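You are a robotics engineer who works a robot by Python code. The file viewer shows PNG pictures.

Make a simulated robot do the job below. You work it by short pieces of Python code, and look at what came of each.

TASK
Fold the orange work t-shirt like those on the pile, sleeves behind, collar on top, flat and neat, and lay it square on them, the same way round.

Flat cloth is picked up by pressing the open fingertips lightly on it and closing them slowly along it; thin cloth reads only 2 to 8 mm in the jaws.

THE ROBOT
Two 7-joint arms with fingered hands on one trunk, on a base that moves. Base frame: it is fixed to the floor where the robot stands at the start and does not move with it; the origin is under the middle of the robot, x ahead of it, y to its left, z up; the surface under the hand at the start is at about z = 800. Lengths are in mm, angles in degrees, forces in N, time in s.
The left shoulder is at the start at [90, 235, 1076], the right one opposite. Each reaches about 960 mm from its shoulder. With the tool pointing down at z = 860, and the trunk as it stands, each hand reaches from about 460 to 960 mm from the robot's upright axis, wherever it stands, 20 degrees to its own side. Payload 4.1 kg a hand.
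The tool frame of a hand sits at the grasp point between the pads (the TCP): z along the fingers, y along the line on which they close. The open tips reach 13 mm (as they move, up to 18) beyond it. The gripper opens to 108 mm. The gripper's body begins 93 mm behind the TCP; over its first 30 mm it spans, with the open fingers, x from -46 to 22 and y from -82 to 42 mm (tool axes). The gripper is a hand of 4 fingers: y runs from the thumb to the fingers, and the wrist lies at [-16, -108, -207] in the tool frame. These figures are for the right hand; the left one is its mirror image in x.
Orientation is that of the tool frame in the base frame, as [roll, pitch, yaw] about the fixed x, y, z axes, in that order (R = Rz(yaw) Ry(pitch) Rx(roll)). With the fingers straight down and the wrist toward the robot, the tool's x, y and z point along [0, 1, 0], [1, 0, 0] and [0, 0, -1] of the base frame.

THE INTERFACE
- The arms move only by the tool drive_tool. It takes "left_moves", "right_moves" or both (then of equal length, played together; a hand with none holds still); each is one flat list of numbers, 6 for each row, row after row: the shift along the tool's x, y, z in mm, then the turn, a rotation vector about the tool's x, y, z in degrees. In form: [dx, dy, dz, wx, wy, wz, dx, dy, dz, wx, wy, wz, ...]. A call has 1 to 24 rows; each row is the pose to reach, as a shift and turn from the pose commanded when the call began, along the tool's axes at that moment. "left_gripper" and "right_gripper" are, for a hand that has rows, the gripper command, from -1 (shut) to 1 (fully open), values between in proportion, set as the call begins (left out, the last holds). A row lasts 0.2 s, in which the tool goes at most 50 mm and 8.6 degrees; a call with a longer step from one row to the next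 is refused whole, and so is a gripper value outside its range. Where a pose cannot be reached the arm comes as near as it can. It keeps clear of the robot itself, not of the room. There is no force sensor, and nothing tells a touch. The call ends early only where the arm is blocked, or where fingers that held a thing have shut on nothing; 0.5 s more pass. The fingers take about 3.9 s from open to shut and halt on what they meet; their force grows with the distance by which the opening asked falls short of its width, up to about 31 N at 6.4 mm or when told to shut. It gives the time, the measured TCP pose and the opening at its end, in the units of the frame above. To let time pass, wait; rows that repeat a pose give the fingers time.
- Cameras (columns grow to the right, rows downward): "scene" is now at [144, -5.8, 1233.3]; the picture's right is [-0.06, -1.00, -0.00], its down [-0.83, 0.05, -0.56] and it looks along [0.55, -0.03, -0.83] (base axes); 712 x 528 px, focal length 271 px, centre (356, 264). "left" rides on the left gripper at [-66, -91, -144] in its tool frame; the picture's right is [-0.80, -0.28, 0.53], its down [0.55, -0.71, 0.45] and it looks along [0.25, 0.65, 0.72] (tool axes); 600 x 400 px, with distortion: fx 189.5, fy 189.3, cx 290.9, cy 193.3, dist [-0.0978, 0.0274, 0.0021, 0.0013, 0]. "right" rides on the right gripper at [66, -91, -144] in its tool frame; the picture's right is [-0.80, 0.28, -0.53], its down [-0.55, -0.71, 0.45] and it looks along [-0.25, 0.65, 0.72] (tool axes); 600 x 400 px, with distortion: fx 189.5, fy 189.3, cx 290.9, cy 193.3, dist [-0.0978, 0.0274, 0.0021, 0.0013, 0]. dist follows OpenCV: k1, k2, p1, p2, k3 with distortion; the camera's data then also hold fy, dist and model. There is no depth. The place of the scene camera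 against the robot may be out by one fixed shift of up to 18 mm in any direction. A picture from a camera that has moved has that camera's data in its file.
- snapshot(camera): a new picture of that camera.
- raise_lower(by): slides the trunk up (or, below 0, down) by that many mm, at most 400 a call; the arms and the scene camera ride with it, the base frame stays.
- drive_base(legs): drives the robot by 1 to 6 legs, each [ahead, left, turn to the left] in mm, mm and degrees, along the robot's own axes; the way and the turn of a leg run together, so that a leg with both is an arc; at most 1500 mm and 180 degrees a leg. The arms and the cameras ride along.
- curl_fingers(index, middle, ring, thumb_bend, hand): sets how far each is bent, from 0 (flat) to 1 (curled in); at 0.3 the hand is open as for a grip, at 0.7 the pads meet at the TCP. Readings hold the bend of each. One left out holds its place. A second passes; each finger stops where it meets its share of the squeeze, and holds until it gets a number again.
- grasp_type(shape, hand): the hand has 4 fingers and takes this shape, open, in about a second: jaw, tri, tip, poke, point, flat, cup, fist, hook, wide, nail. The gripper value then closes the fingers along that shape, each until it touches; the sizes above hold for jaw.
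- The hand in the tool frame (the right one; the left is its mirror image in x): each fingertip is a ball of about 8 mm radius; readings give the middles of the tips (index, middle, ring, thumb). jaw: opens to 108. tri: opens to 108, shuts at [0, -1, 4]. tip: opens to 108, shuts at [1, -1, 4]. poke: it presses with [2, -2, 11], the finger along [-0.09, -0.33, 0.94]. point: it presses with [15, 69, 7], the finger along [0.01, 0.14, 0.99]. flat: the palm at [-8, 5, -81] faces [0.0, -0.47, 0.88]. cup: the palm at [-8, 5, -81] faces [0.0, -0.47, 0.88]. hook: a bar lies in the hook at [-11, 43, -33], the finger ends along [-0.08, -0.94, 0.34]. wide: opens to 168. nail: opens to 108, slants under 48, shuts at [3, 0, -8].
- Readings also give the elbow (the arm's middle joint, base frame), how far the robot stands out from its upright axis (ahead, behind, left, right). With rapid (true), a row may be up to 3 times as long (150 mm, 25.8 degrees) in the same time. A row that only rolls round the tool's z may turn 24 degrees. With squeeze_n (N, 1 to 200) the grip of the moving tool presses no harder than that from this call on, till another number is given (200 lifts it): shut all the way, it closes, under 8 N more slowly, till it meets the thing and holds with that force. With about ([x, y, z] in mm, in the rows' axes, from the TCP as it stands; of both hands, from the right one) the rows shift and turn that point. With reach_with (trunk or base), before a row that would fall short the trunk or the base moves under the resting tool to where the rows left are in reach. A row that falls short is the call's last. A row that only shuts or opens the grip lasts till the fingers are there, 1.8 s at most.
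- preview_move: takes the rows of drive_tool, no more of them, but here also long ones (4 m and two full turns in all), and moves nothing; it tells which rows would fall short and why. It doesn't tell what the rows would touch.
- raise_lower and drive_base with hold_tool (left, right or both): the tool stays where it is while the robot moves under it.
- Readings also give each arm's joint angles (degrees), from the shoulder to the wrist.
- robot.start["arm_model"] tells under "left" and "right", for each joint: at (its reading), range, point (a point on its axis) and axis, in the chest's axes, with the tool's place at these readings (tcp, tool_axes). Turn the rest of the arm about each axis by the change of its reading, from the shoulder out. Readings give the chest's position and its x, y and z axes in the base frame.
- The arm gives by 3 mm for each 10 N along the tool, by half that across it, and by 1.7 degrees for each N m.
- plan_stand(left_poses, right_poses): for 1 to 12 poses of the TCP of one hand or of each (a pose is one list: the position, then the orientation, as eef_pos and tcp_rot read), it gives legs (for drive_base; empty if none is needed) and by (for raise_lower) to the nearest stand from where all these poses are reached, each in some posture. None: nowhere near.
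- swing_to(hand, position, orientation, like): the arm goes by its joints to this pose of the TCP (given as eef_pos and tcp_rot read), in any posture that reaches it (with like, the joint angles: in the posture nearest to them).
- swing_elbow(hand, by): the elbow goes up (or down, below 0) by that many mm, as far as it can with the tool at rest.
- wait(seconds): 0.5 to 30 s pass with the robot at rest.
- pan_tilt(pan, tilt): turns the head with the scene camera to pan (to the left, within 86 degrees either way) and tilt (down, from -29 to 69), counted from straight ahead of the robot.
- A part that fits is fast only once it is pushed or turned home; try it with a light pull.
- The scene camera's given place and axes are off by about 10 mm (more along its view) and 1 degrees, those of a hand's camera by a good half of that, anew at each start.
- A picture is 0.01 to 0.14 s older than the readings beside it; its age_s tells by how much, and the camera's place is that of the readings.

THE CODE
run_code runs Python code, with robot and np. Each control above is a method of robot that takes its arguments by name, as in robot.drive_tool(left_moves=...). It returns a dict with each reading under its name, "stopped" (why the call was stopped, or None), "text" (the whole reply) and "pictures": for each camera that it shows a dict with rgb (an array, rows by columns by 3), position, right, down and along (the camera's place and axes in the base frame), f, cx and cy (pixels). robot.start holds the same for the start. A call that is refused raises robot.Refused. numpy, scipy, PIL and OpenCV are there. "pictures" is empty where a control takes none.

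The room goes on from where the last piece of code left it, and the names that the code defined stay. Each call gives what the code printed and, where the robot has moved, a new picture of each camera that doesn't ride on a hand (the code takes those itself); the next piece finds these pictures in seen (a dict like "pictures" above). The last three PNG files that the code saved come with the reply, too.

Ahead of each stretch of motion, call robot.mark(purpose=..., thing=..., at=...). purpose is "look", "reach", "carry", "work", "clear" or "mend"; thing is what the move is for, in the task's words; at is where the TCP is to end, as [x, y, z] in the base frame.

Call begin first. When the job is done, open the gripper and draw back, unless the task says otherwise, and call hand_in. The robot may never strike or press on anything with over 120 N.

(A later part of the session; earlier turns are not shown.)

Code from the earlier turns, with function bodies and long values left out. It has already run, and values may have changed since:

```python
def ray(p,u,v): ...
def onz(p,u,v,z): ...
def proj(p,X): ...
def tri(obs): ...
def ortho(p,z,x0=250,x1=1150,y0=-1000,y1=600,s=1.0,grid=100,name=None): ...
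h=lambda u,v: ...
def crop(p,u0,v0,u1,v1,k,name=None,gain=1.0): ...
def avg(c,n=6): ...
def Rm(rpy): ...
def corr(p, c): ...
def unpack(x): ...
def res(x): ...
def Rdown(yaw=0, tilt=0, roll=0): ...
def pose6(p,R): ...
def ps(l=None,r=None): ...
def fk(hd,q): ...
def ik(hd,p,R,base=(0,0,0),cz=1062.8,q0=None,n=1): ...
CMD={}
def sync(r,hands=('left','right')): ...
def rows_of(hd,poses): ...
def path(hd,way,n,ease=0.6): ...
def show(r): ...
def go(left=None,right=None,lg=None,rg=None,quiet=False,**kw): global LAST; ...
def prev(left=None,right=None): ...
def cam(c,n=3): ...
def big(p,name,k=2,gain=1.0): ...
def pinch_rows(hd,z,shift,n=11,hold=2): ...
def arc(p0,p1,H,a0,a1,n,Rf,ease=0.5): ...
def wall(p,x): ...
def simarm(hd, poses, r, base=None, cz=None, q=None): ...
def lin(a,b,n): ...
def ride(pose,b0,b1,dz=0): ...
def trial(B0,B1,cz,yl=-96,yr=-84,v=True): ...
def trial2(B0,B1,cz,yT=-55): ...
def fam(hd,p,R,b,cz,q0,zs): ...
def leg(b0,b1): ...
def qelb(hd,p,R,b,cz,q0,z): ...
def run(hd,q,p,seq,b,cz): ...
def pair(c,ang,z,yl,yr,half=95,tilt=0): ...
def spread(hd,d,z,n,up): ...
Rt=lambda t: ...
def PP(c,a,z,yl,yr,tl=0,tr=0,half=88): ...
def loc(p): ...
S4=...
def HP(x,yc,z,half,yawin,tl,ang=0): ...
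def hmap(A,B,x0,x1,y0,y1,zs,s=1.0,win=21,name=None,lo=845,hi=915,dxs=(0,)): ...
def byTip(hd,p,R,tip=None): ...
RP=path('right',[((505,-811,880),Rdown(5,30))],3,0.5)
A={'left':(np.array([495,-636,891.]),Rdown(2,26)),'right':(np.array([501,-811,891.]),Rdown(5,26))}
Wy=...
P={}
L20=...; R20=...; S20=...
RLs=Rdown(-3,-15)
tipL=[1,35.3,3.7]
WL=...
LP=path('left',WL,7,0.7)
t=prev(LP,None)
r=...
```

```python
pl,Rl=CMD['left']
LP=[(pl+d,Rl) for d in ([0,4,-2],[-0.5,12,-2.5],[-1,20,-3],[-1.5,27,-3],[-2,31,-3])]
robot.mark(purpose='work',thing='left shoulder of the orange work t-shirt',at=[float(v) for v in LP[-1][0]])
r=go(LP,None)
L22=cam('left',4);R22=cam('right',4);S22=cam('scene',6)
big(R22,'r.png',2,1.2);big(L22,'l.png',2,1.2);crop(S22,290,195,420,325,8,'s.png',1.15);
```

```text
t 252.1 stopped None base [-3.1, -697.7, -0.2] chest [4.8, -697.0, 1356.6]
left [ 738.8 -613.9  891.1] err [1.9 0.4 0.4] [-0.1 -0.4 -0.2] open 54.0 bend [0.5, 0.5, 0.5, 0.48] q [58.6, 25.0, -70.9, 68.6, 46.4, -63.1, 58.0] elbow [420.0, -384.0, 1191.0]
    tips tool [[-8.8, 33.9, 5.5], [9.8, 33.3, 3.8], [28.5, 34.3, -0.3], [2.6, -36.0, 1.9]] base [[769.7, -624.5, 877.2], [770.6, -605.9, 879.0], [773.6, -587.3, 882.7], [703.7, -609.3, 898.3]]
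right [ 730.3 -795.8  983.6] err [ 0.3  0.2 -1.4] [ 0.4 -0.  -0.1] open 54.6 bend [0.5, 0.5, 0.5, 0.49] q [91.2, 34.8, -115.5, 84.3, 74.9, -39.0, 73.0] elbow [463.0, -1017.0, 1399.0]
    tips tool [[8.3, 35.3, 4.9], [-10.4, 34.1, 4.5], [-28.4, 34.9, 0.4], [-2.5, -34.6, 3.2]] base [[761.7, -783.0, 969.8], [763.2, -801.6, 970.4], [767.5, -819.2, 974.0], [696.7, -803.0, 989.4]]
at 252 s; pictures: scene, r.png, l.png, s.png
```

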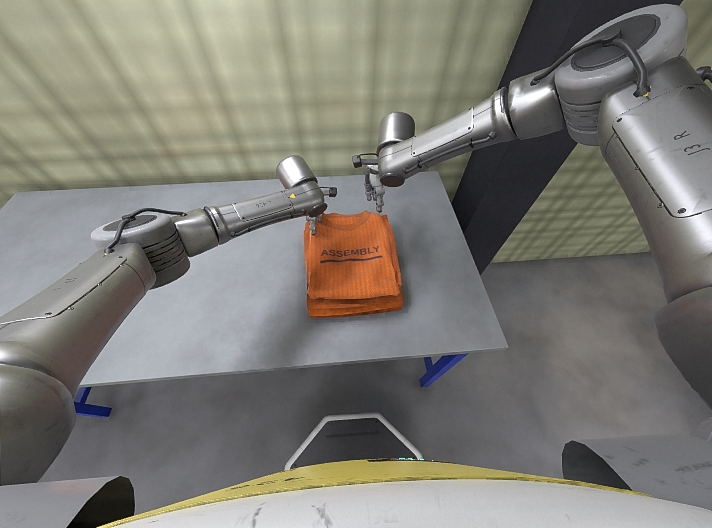

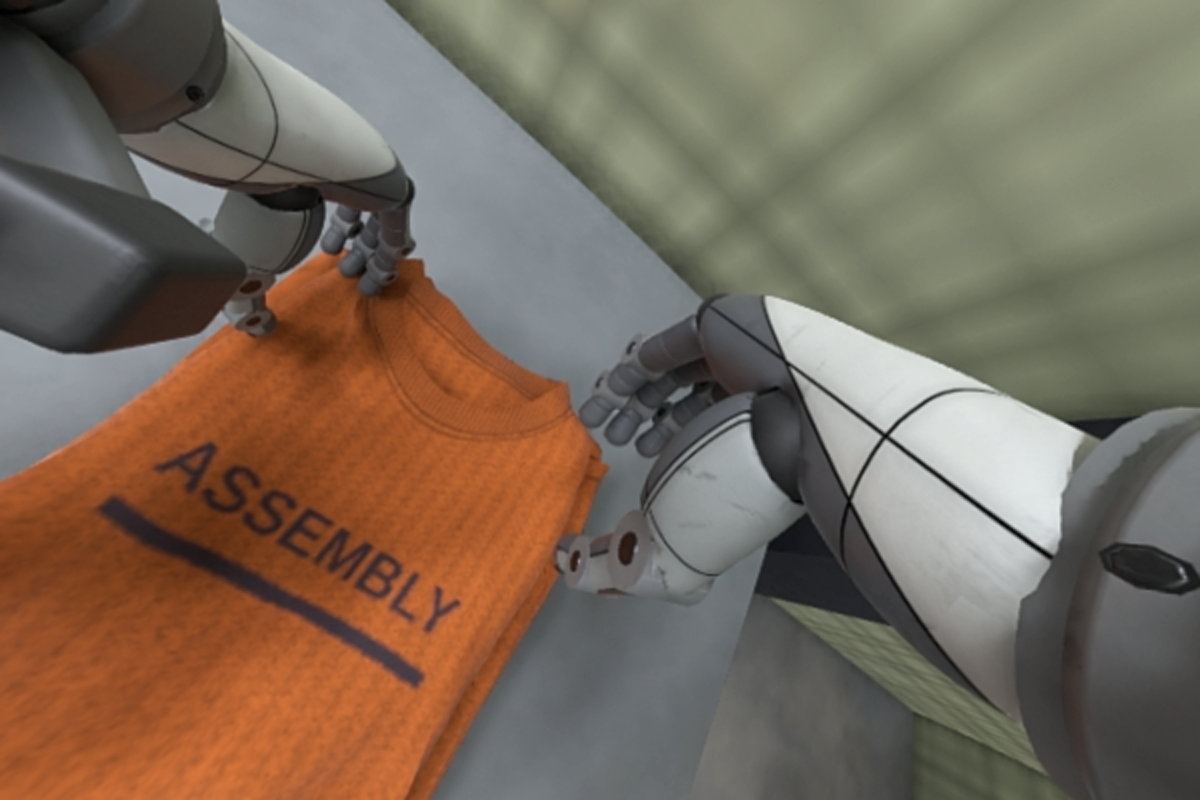

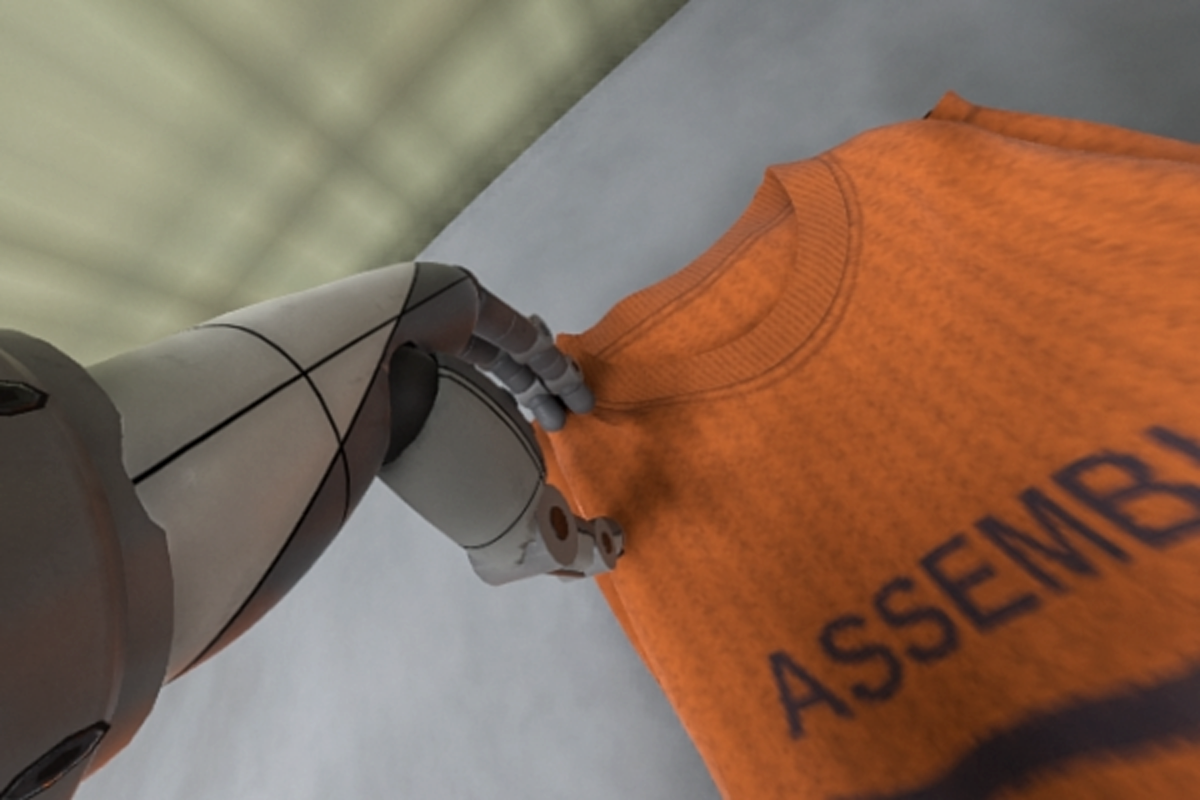

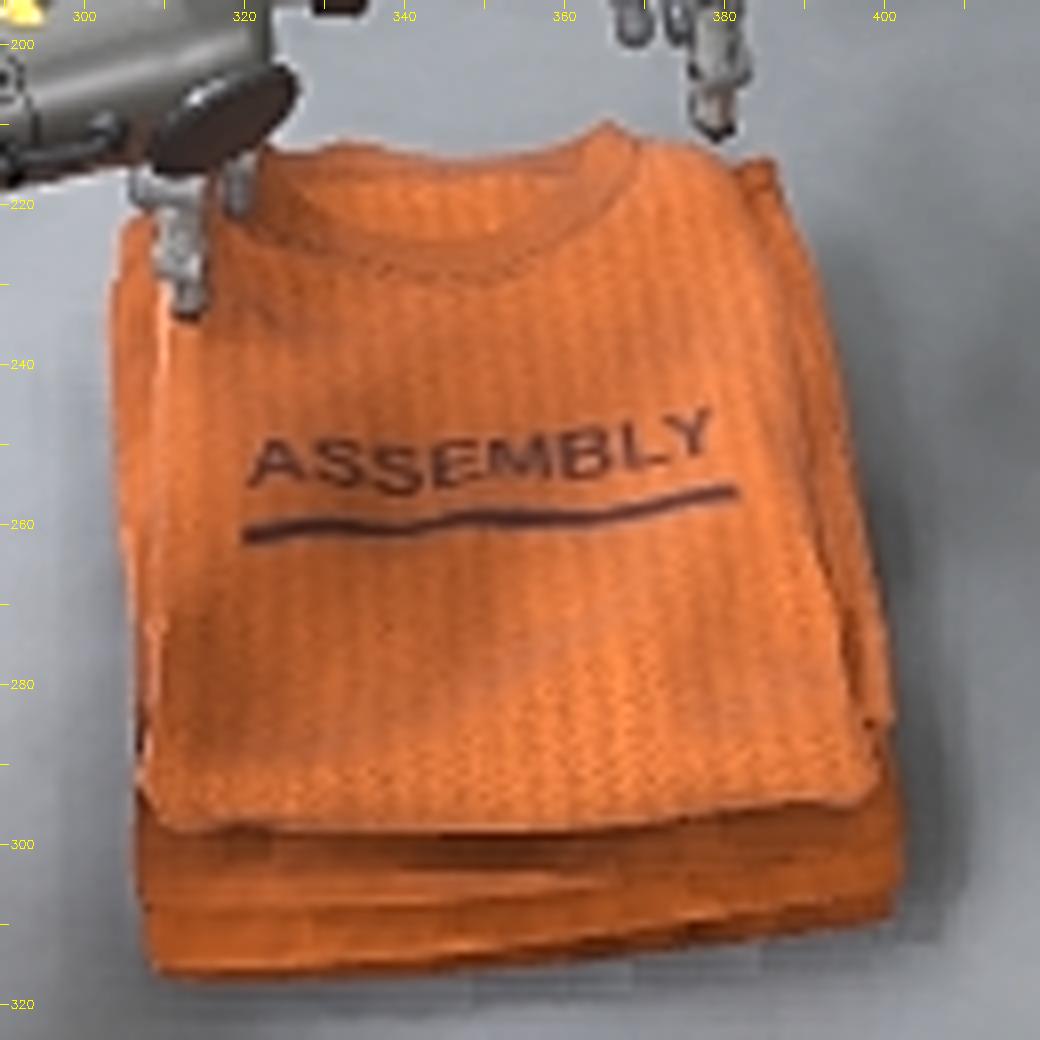

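```python
pl,Rl=CMD['left']
LP=path('left',[(pl+[0,2,20],Rl),((722,-612,985),Rdown(-8,-15))],5,0.4)
robot.mark(purpose='clear',thing='orange work t-shirt',at=[722,-612,985])
r=go(LP,None)
L23=cam('left',6);R23=cam('right',6);S23=cam('scene',6)
Z,Cf=hmap(L23,R23,460,860,-890,-540,np.arange(836,930,2),name='h.png',dxs=(0,1.5,3),win=17)
big(R23,'r.png',2,1.2);crop(S23,290,195,420,325,8,'s.png',1.15);
```

```text
t 254.4 stopped None base [-3.1, -697.7, -0.2] chest [5.2, -696.5, 1357.4]
left [ 722.4 -611.6  985.8] err [0.4 0.4 0.8] [-0.  -0.1 -0. ] open 55.2 bend [0.5, 0.5, 0.5, 0.48] q [62.8, 32.7, -67.9, 83.9, 51.6, -72.1, 57.1] elbow [429.0, -343.0, 1236.0]
    tips tool [[-8.4, 34.9, 4.8], [10.3, 34.3, 4.6], [28.5, 34.3, -0.3], [2.6, -36.0, 1.9]] base [[753.4, -624.4, 972.2], [755.5, -605.8, 972.5], [759.3, -588.0, 977.3], [687.8, -604.1, 993.2]]
right [ 730.4 -795.3  983.6] err [ 0.4  0.7 -1.4] [ 0.4  0.1 -0.1] open 54.6 bend [0.5, 0.5, 0.5, 0.49] q [91.2, 34.8, -115.5, 84.3, 74.8, -39.0, 73.1] elbow [463.0, -1017.0, 1400.0]
    tips tool [[8.3, 35.3, 4.9], [-10.4, 34.1, 4.5], [-28.4, 34.9, 0.4], [-2.5, -34.6, 3.2]] base [[761.8, -782.5, 969.8], [763.3, -801.1, 970.4], [767.6, -818.7, 974.0], [696.8, -802.5, 989.4]]
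at 254 s; pictures: scene, h.png, r.png, s.png
```

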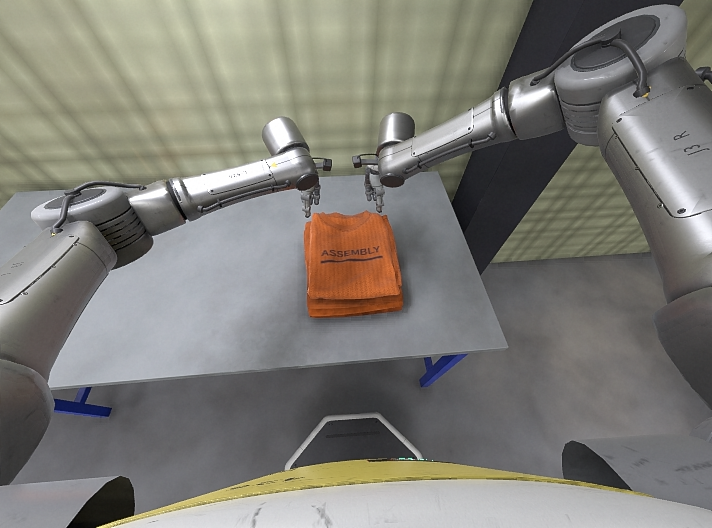

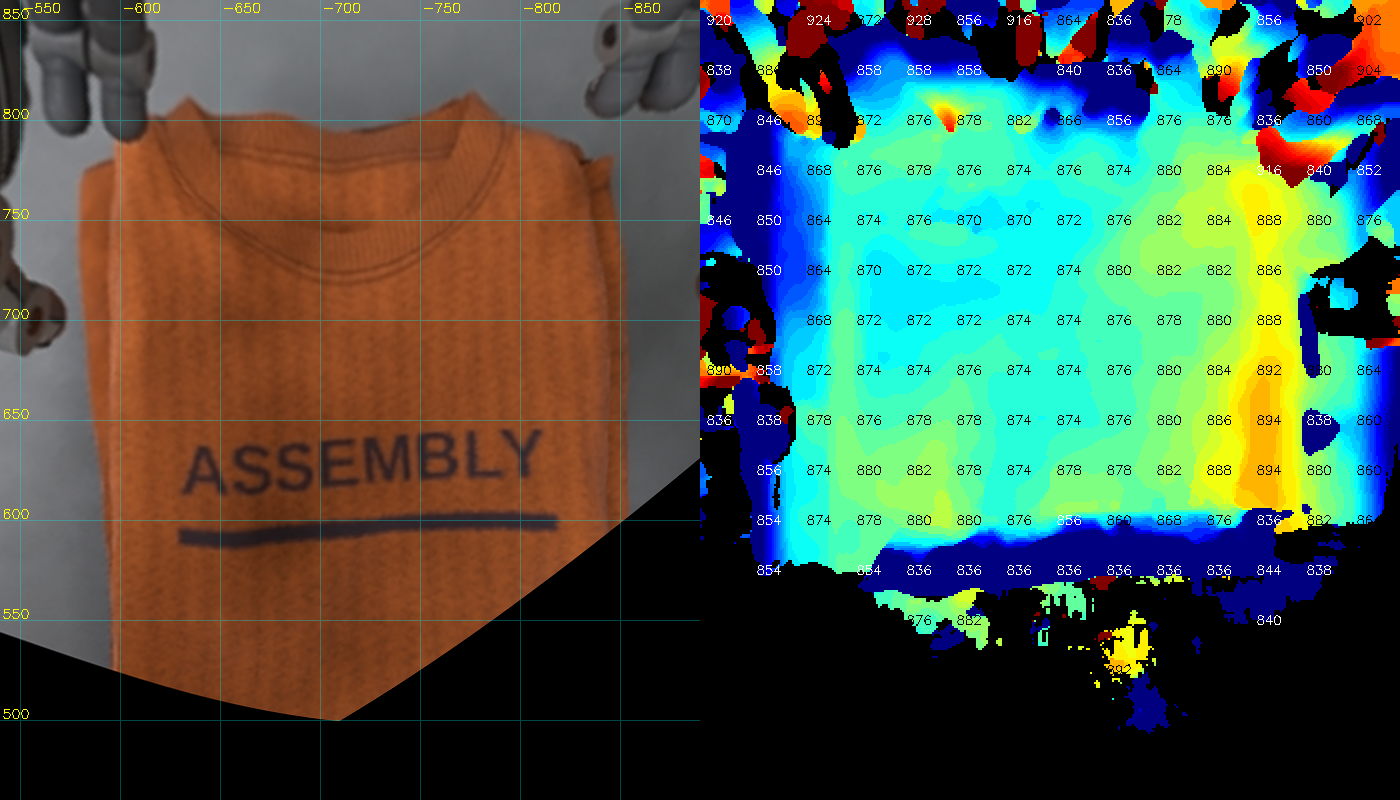

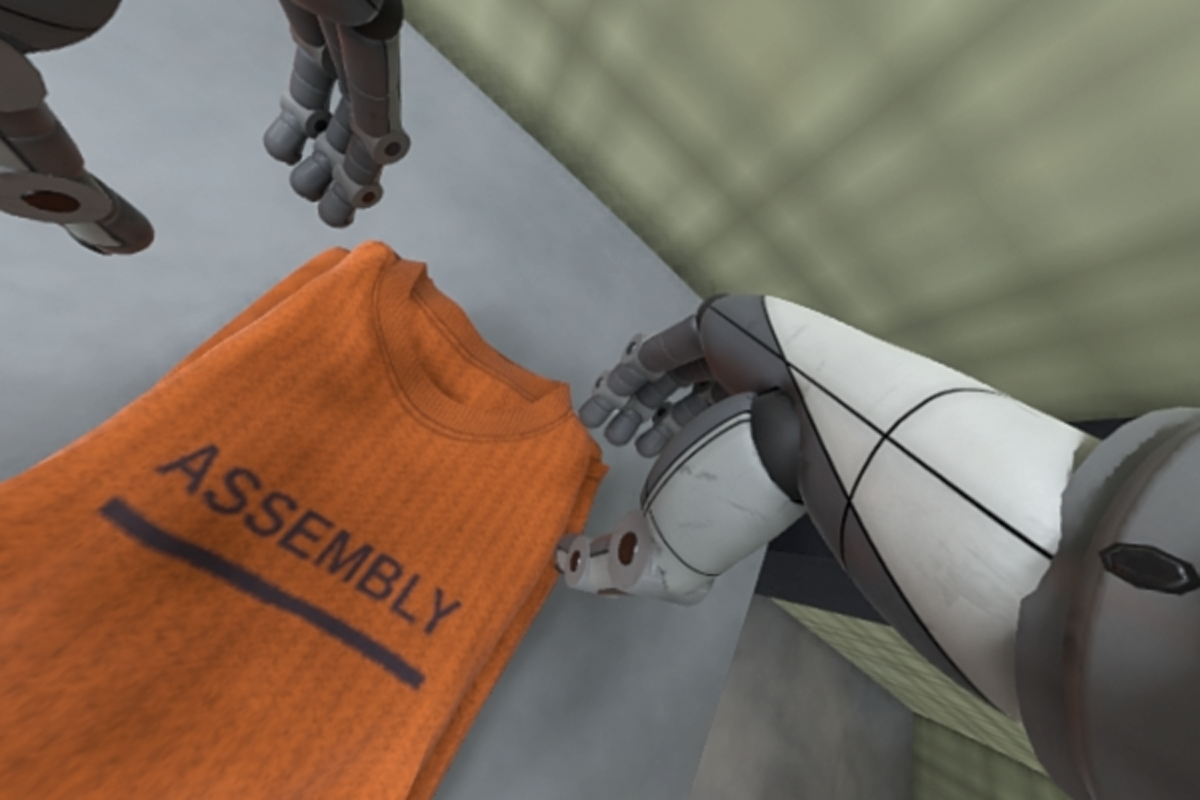

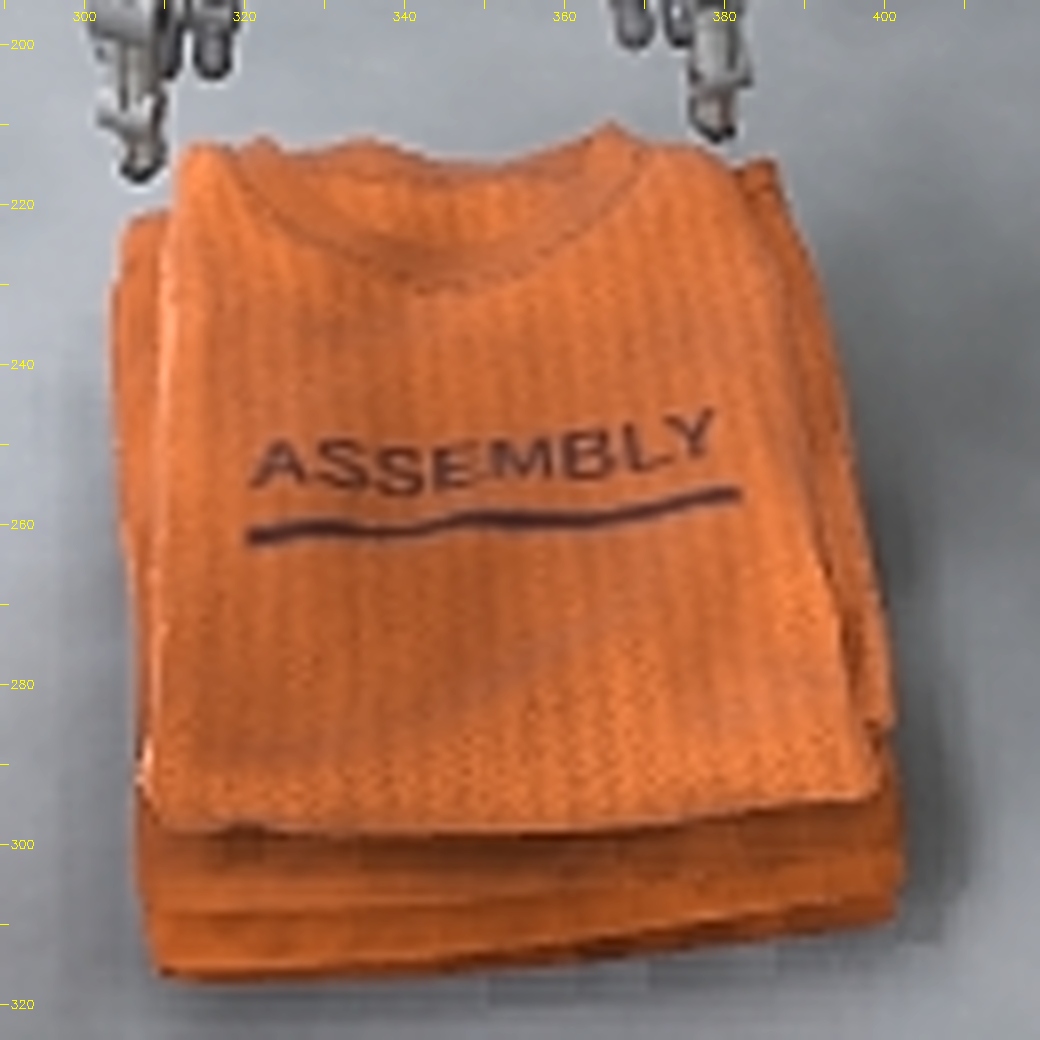

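```python
LP=path('left',[((590,-612,1020),Rdown(-8,-12))],8,0.6);RP=path('right',[((594,-815,1020),Rdown(8,-12))],8,0.6)
t=prev(LP,RP)
if 'every row is in reach' in t:
    robot.mark(purpose='clear',thing='orange work t-shirt',at=[590,-612,1020])
    r=go(LP,RP,1,1)
    L24=cam('left',8);R24=cam('right',8);S24=cam('scene',6)
    Z,Cf=hmap(L24,R24,440,860,-890,-540,np.arange(836,930,2),name='h.png',dxs=(0,1.5,3),win=21)
    big(R24,'r.png',2,1.2);big(L24,'l.png',2,1.2)
```

```text
every row is in reach
left fingertips at the last pose, as now bent (base frame): [[623.0, -625.0, 1009.0], [625.0, -606.0, 1009.0], [629.0, -588.0, 1013.0], [556.0, -603.0, 1025.0]]
right fingertips at the last pose, as now bent (base frame): [[626.0, -802.0, 1007.0], [627.0, -820.0, 1008.0], [632.0, -838.0, 1012.0], [560.0, -823.0, 1023.0]]
t 256.5 stopped None base [-3.1, -697.7, -0.2] chest [3.8, -696.7, 1356.5]
left [ 589.9 -610.9 1020.5] err [-0.1  1.1  0.5] [ 0.1 -0.2 -0. ] open 106.0 bend [0.31, 0.3, 0.3, 0.3] q [56.1, 42.9, -67.7, 117.3, 42.7, -84.3, 75.0] elbow [391.0, -272.0, 1226.0]
    tips tool [[-8.4, 60.6, 2.3], [9.7, 62.2, 3.8], [26.7, 62.8, -0.3], [7.1, -61.7, 2.6]] base [[647.0, -627.4, 1005.8], [650.8, -609.6, 1004.1], [654.6, -593.0, 1008.0], [530.6, -595.4, 1030.6]]
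right [ 594.  -815.  1018.8] err [ 0.   0.  -1.2] [0.4 0.3 0. ] open 105.4 bend [0.3, 0.3, 0.3, 0.31] q [92.4, 50.4, -115.9, 118.4, 47.9, -49.5, 99.6] elbow [425.0, -1108.0, 1433.0]
    tips tool [[8.1, 61.2, 4.2], [-9.9, 62.2, 4.1], [-28.2, 61.6, 0.9], [-7.1, -61.4, 2.3]] base [[651.2, -798.7, 1001.8], [654.7, -816.3, 1001.6], [657.3, -834.5, 1004.7], [535.1, -830.5, 1029.5]]
at 256 s; pictures: scene, h.png, r.png, l.png
```

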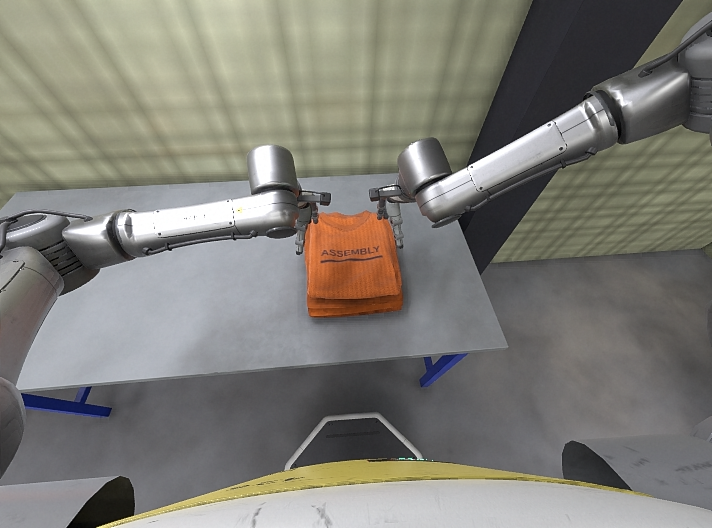

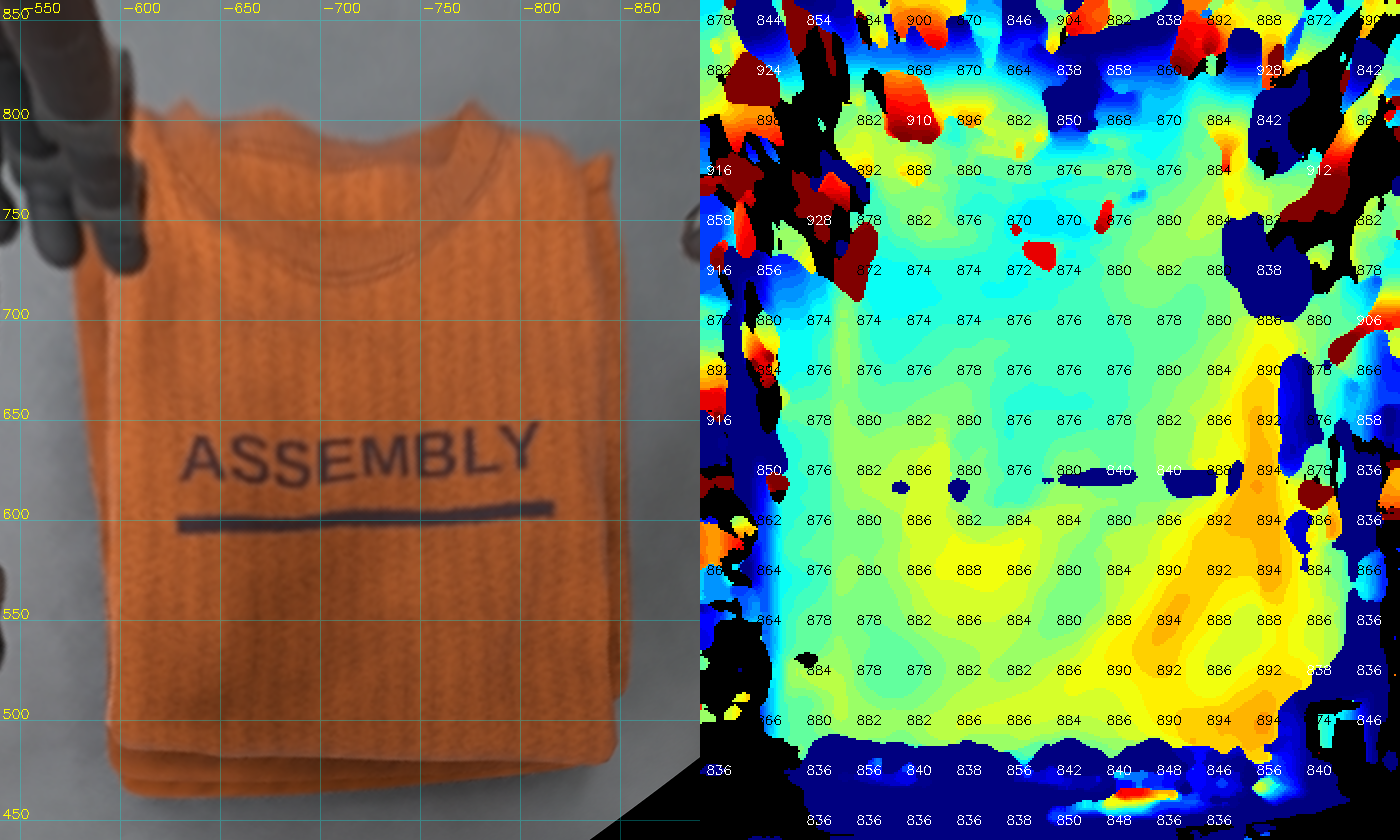

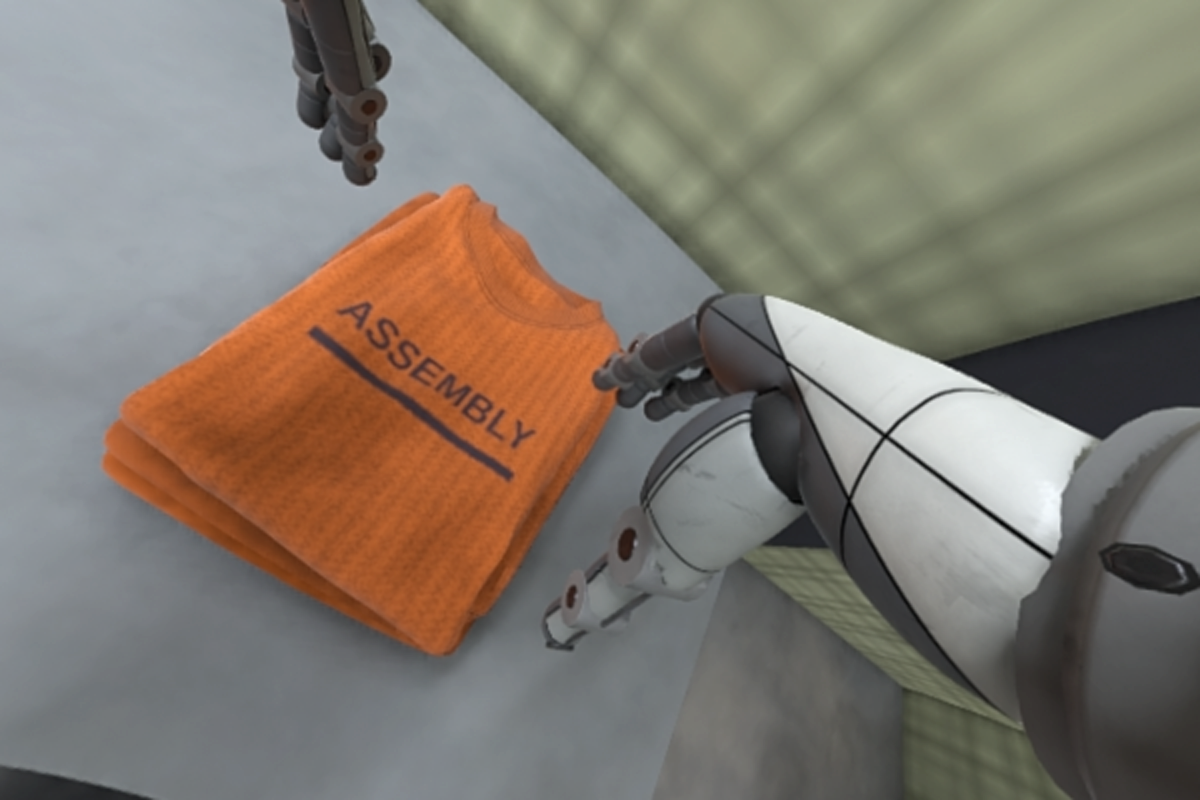

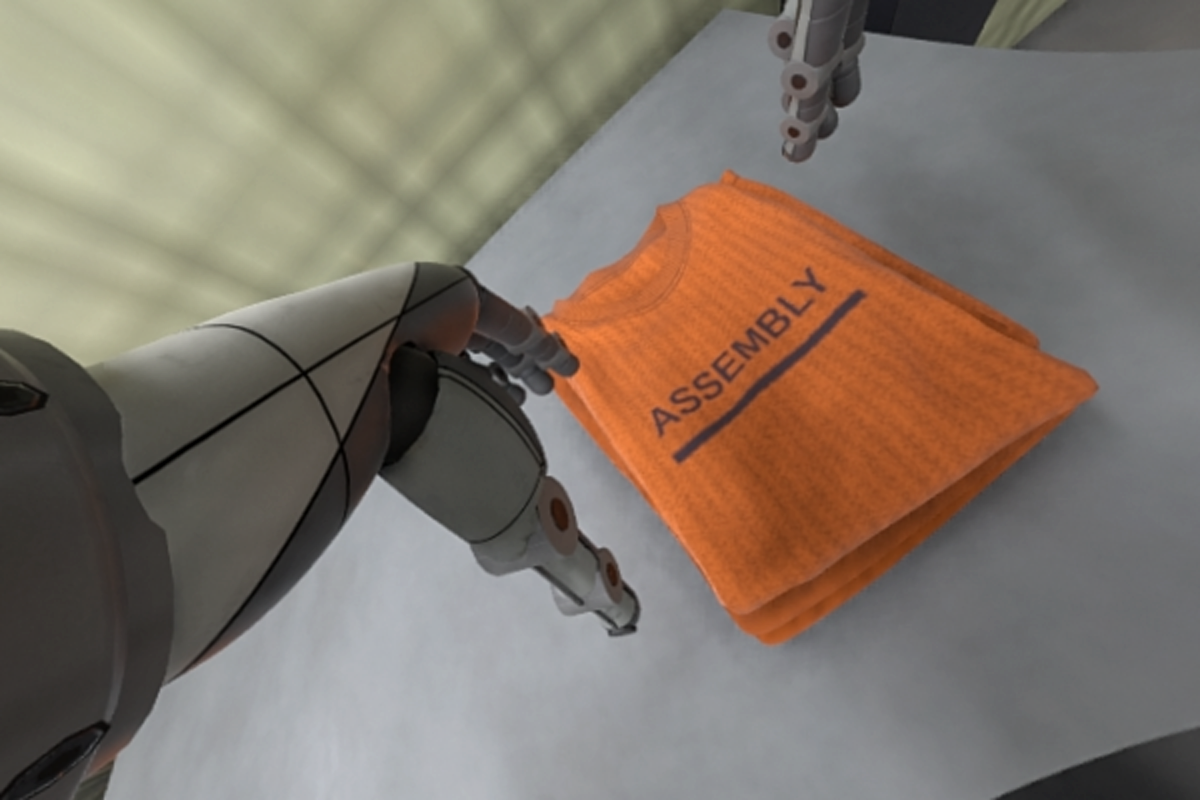

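```python
LP=path('left',[((520,-490,1070),Rdown(-10,-5))],7,0.7);RP=path('right',[((520,-925,1070),Rdown(10,-5))],7,0.7)
t=prev(LP,RP)
if 'every row is in reach' in t:
    robot.mark(purpose='clear',thing='orange work t-shirt',at=[520,-490,1070])
    r=go(LP,RP)
    S25=cam('scene',6);L25=cam('left',4);R25=cam('right',4)
    crop(S25,290,195,420,325,8,'s.png',1.15);big(R25,'r.png',2,1.2);big(L25,'l.png',2,1.2)
    for u_,v_ in [(307.5,307.5),(402,300.5)]: print('pile edge',onz(S25,u_,v_,846))
    for u_,v_ in [(307.5,306.5),(403.5,300)]: print('pile edge at first',onz(S4,u_,v_,846))
```

```text
every row is in reach
left fingertips at the last pose, as now bent (base frame): [[579.0, -509.0, 1062.0], [583.0, -490.0, 1061.0], [586.0, -474.0, 1065.0], [462.0, -472.0, 1073.0]]
right fingertips at the last pose, as now bent (base frame): [[578.0, -907.0, 1060.0], [582.0, -924.0, 1059.0], [586.0, -942.0, 1062.0], [461.0, -942.0, 1072.0]]
t 258.4 stopped None base [-3.1, -697.7, -0.2] chest [2.3, -696.5, 1357.7]
left [ 520.2 -489.4 1070.4] err [0.2 0.6 0.4] [ 0.  -0.3 -0.3] open 106.0 bend [0.31, 0.3, 0.3, 0.3] q [45.9, 66.8, -62.0, 139.4, 38.0, -77.7, 73.7] elbow [289.0, -146.0, 1277.0]
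    tips tool [[-8.4, 60.6, 2.3], [9.7, 62.2, 3.8], [26.7, 62.8, -0.3], [7.1, -61.7, 2.6]] base [[577.9, -508.4, 1063.1], [582.6, -490.9, 1061.5], [586.6, -474.3, 1065.6], [460.8, -471.4, 1072.9]]
right [ 519.5 -924.5 1068.9] err [-0.5  0.5 -1.1] [ 0.2  0.1 -0.1] open 105.4 bend [0.3, 0.3, 0.3, 0.31] q [91.2, 74.6, -120.6, 137.8, 28.6, -50.6, 99.3] elbow [318.0, -1228.1, 1459.0]
    tips tool [[8.1, 61.2, 4.2], [-9.9, 62.2, 4.1], [-28.2, 61.6, 0.9], [-7.1, -61.4, 2.3]] base [[577.8, -906.1, 1059.3], [581.9, -923.6, 1059.3], [584.7, -941.7, 1062.4], [460.3, -942.1, 1072.0]]
pile edge [ 473.6 -589.2  846. ]
pile edge [ 479.6 -854.3  846. ]
pile edge at first [ 476.9 -589.8  846. ]
pile edge at first [ 481.2 -858.2  846. ]
at 258 s; pictures: scene, s.png, r.png, l.png
```

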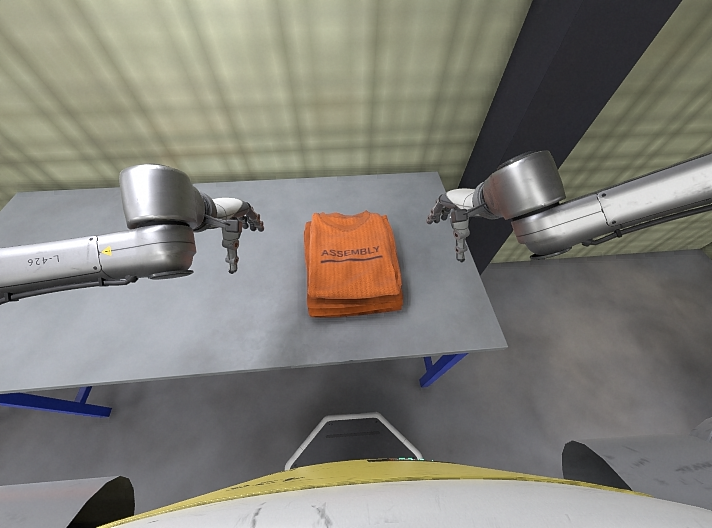

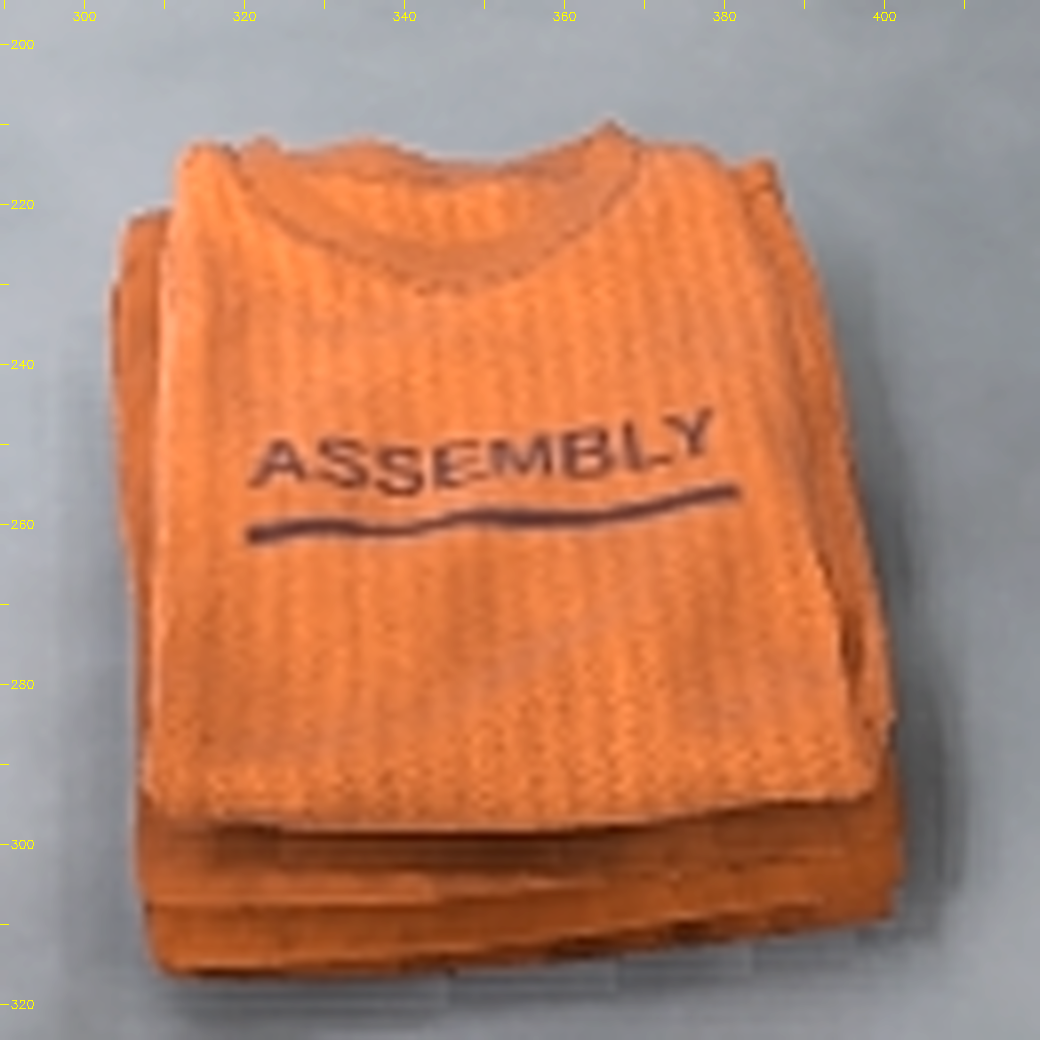

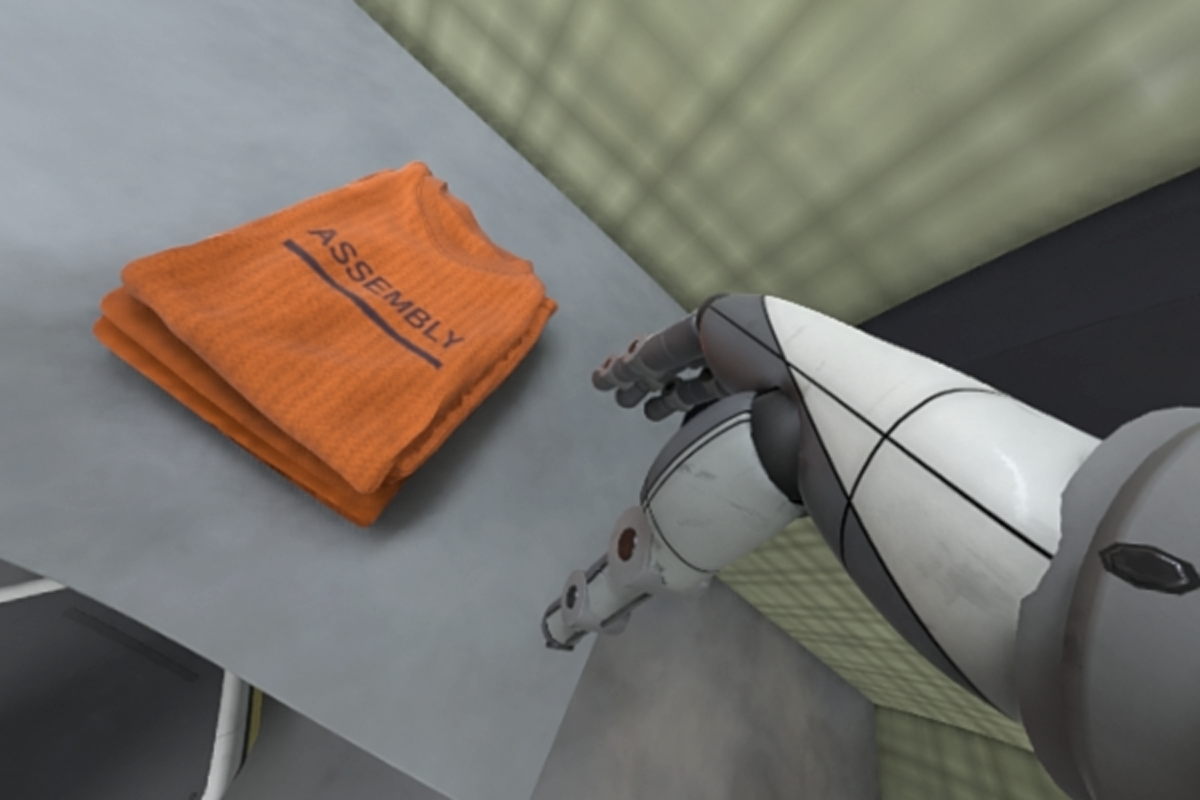

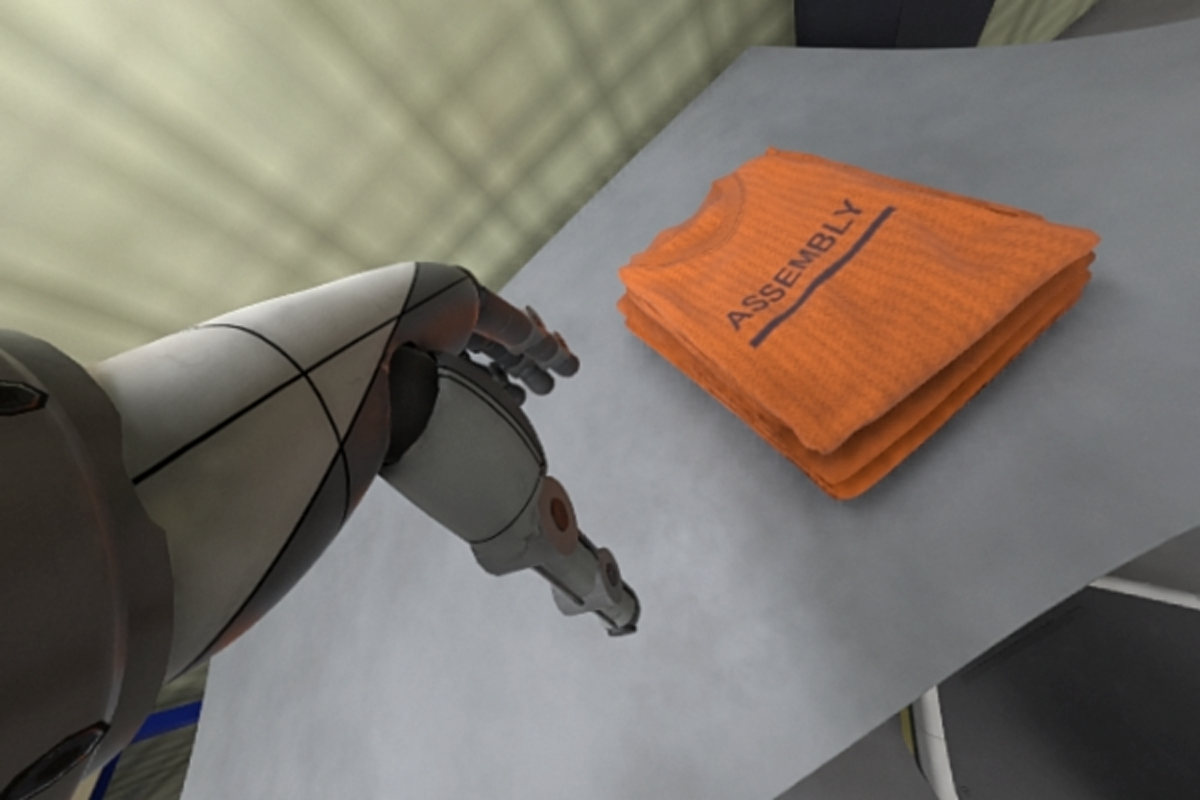

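Request:
hand_in()

```text
Handed in.
```

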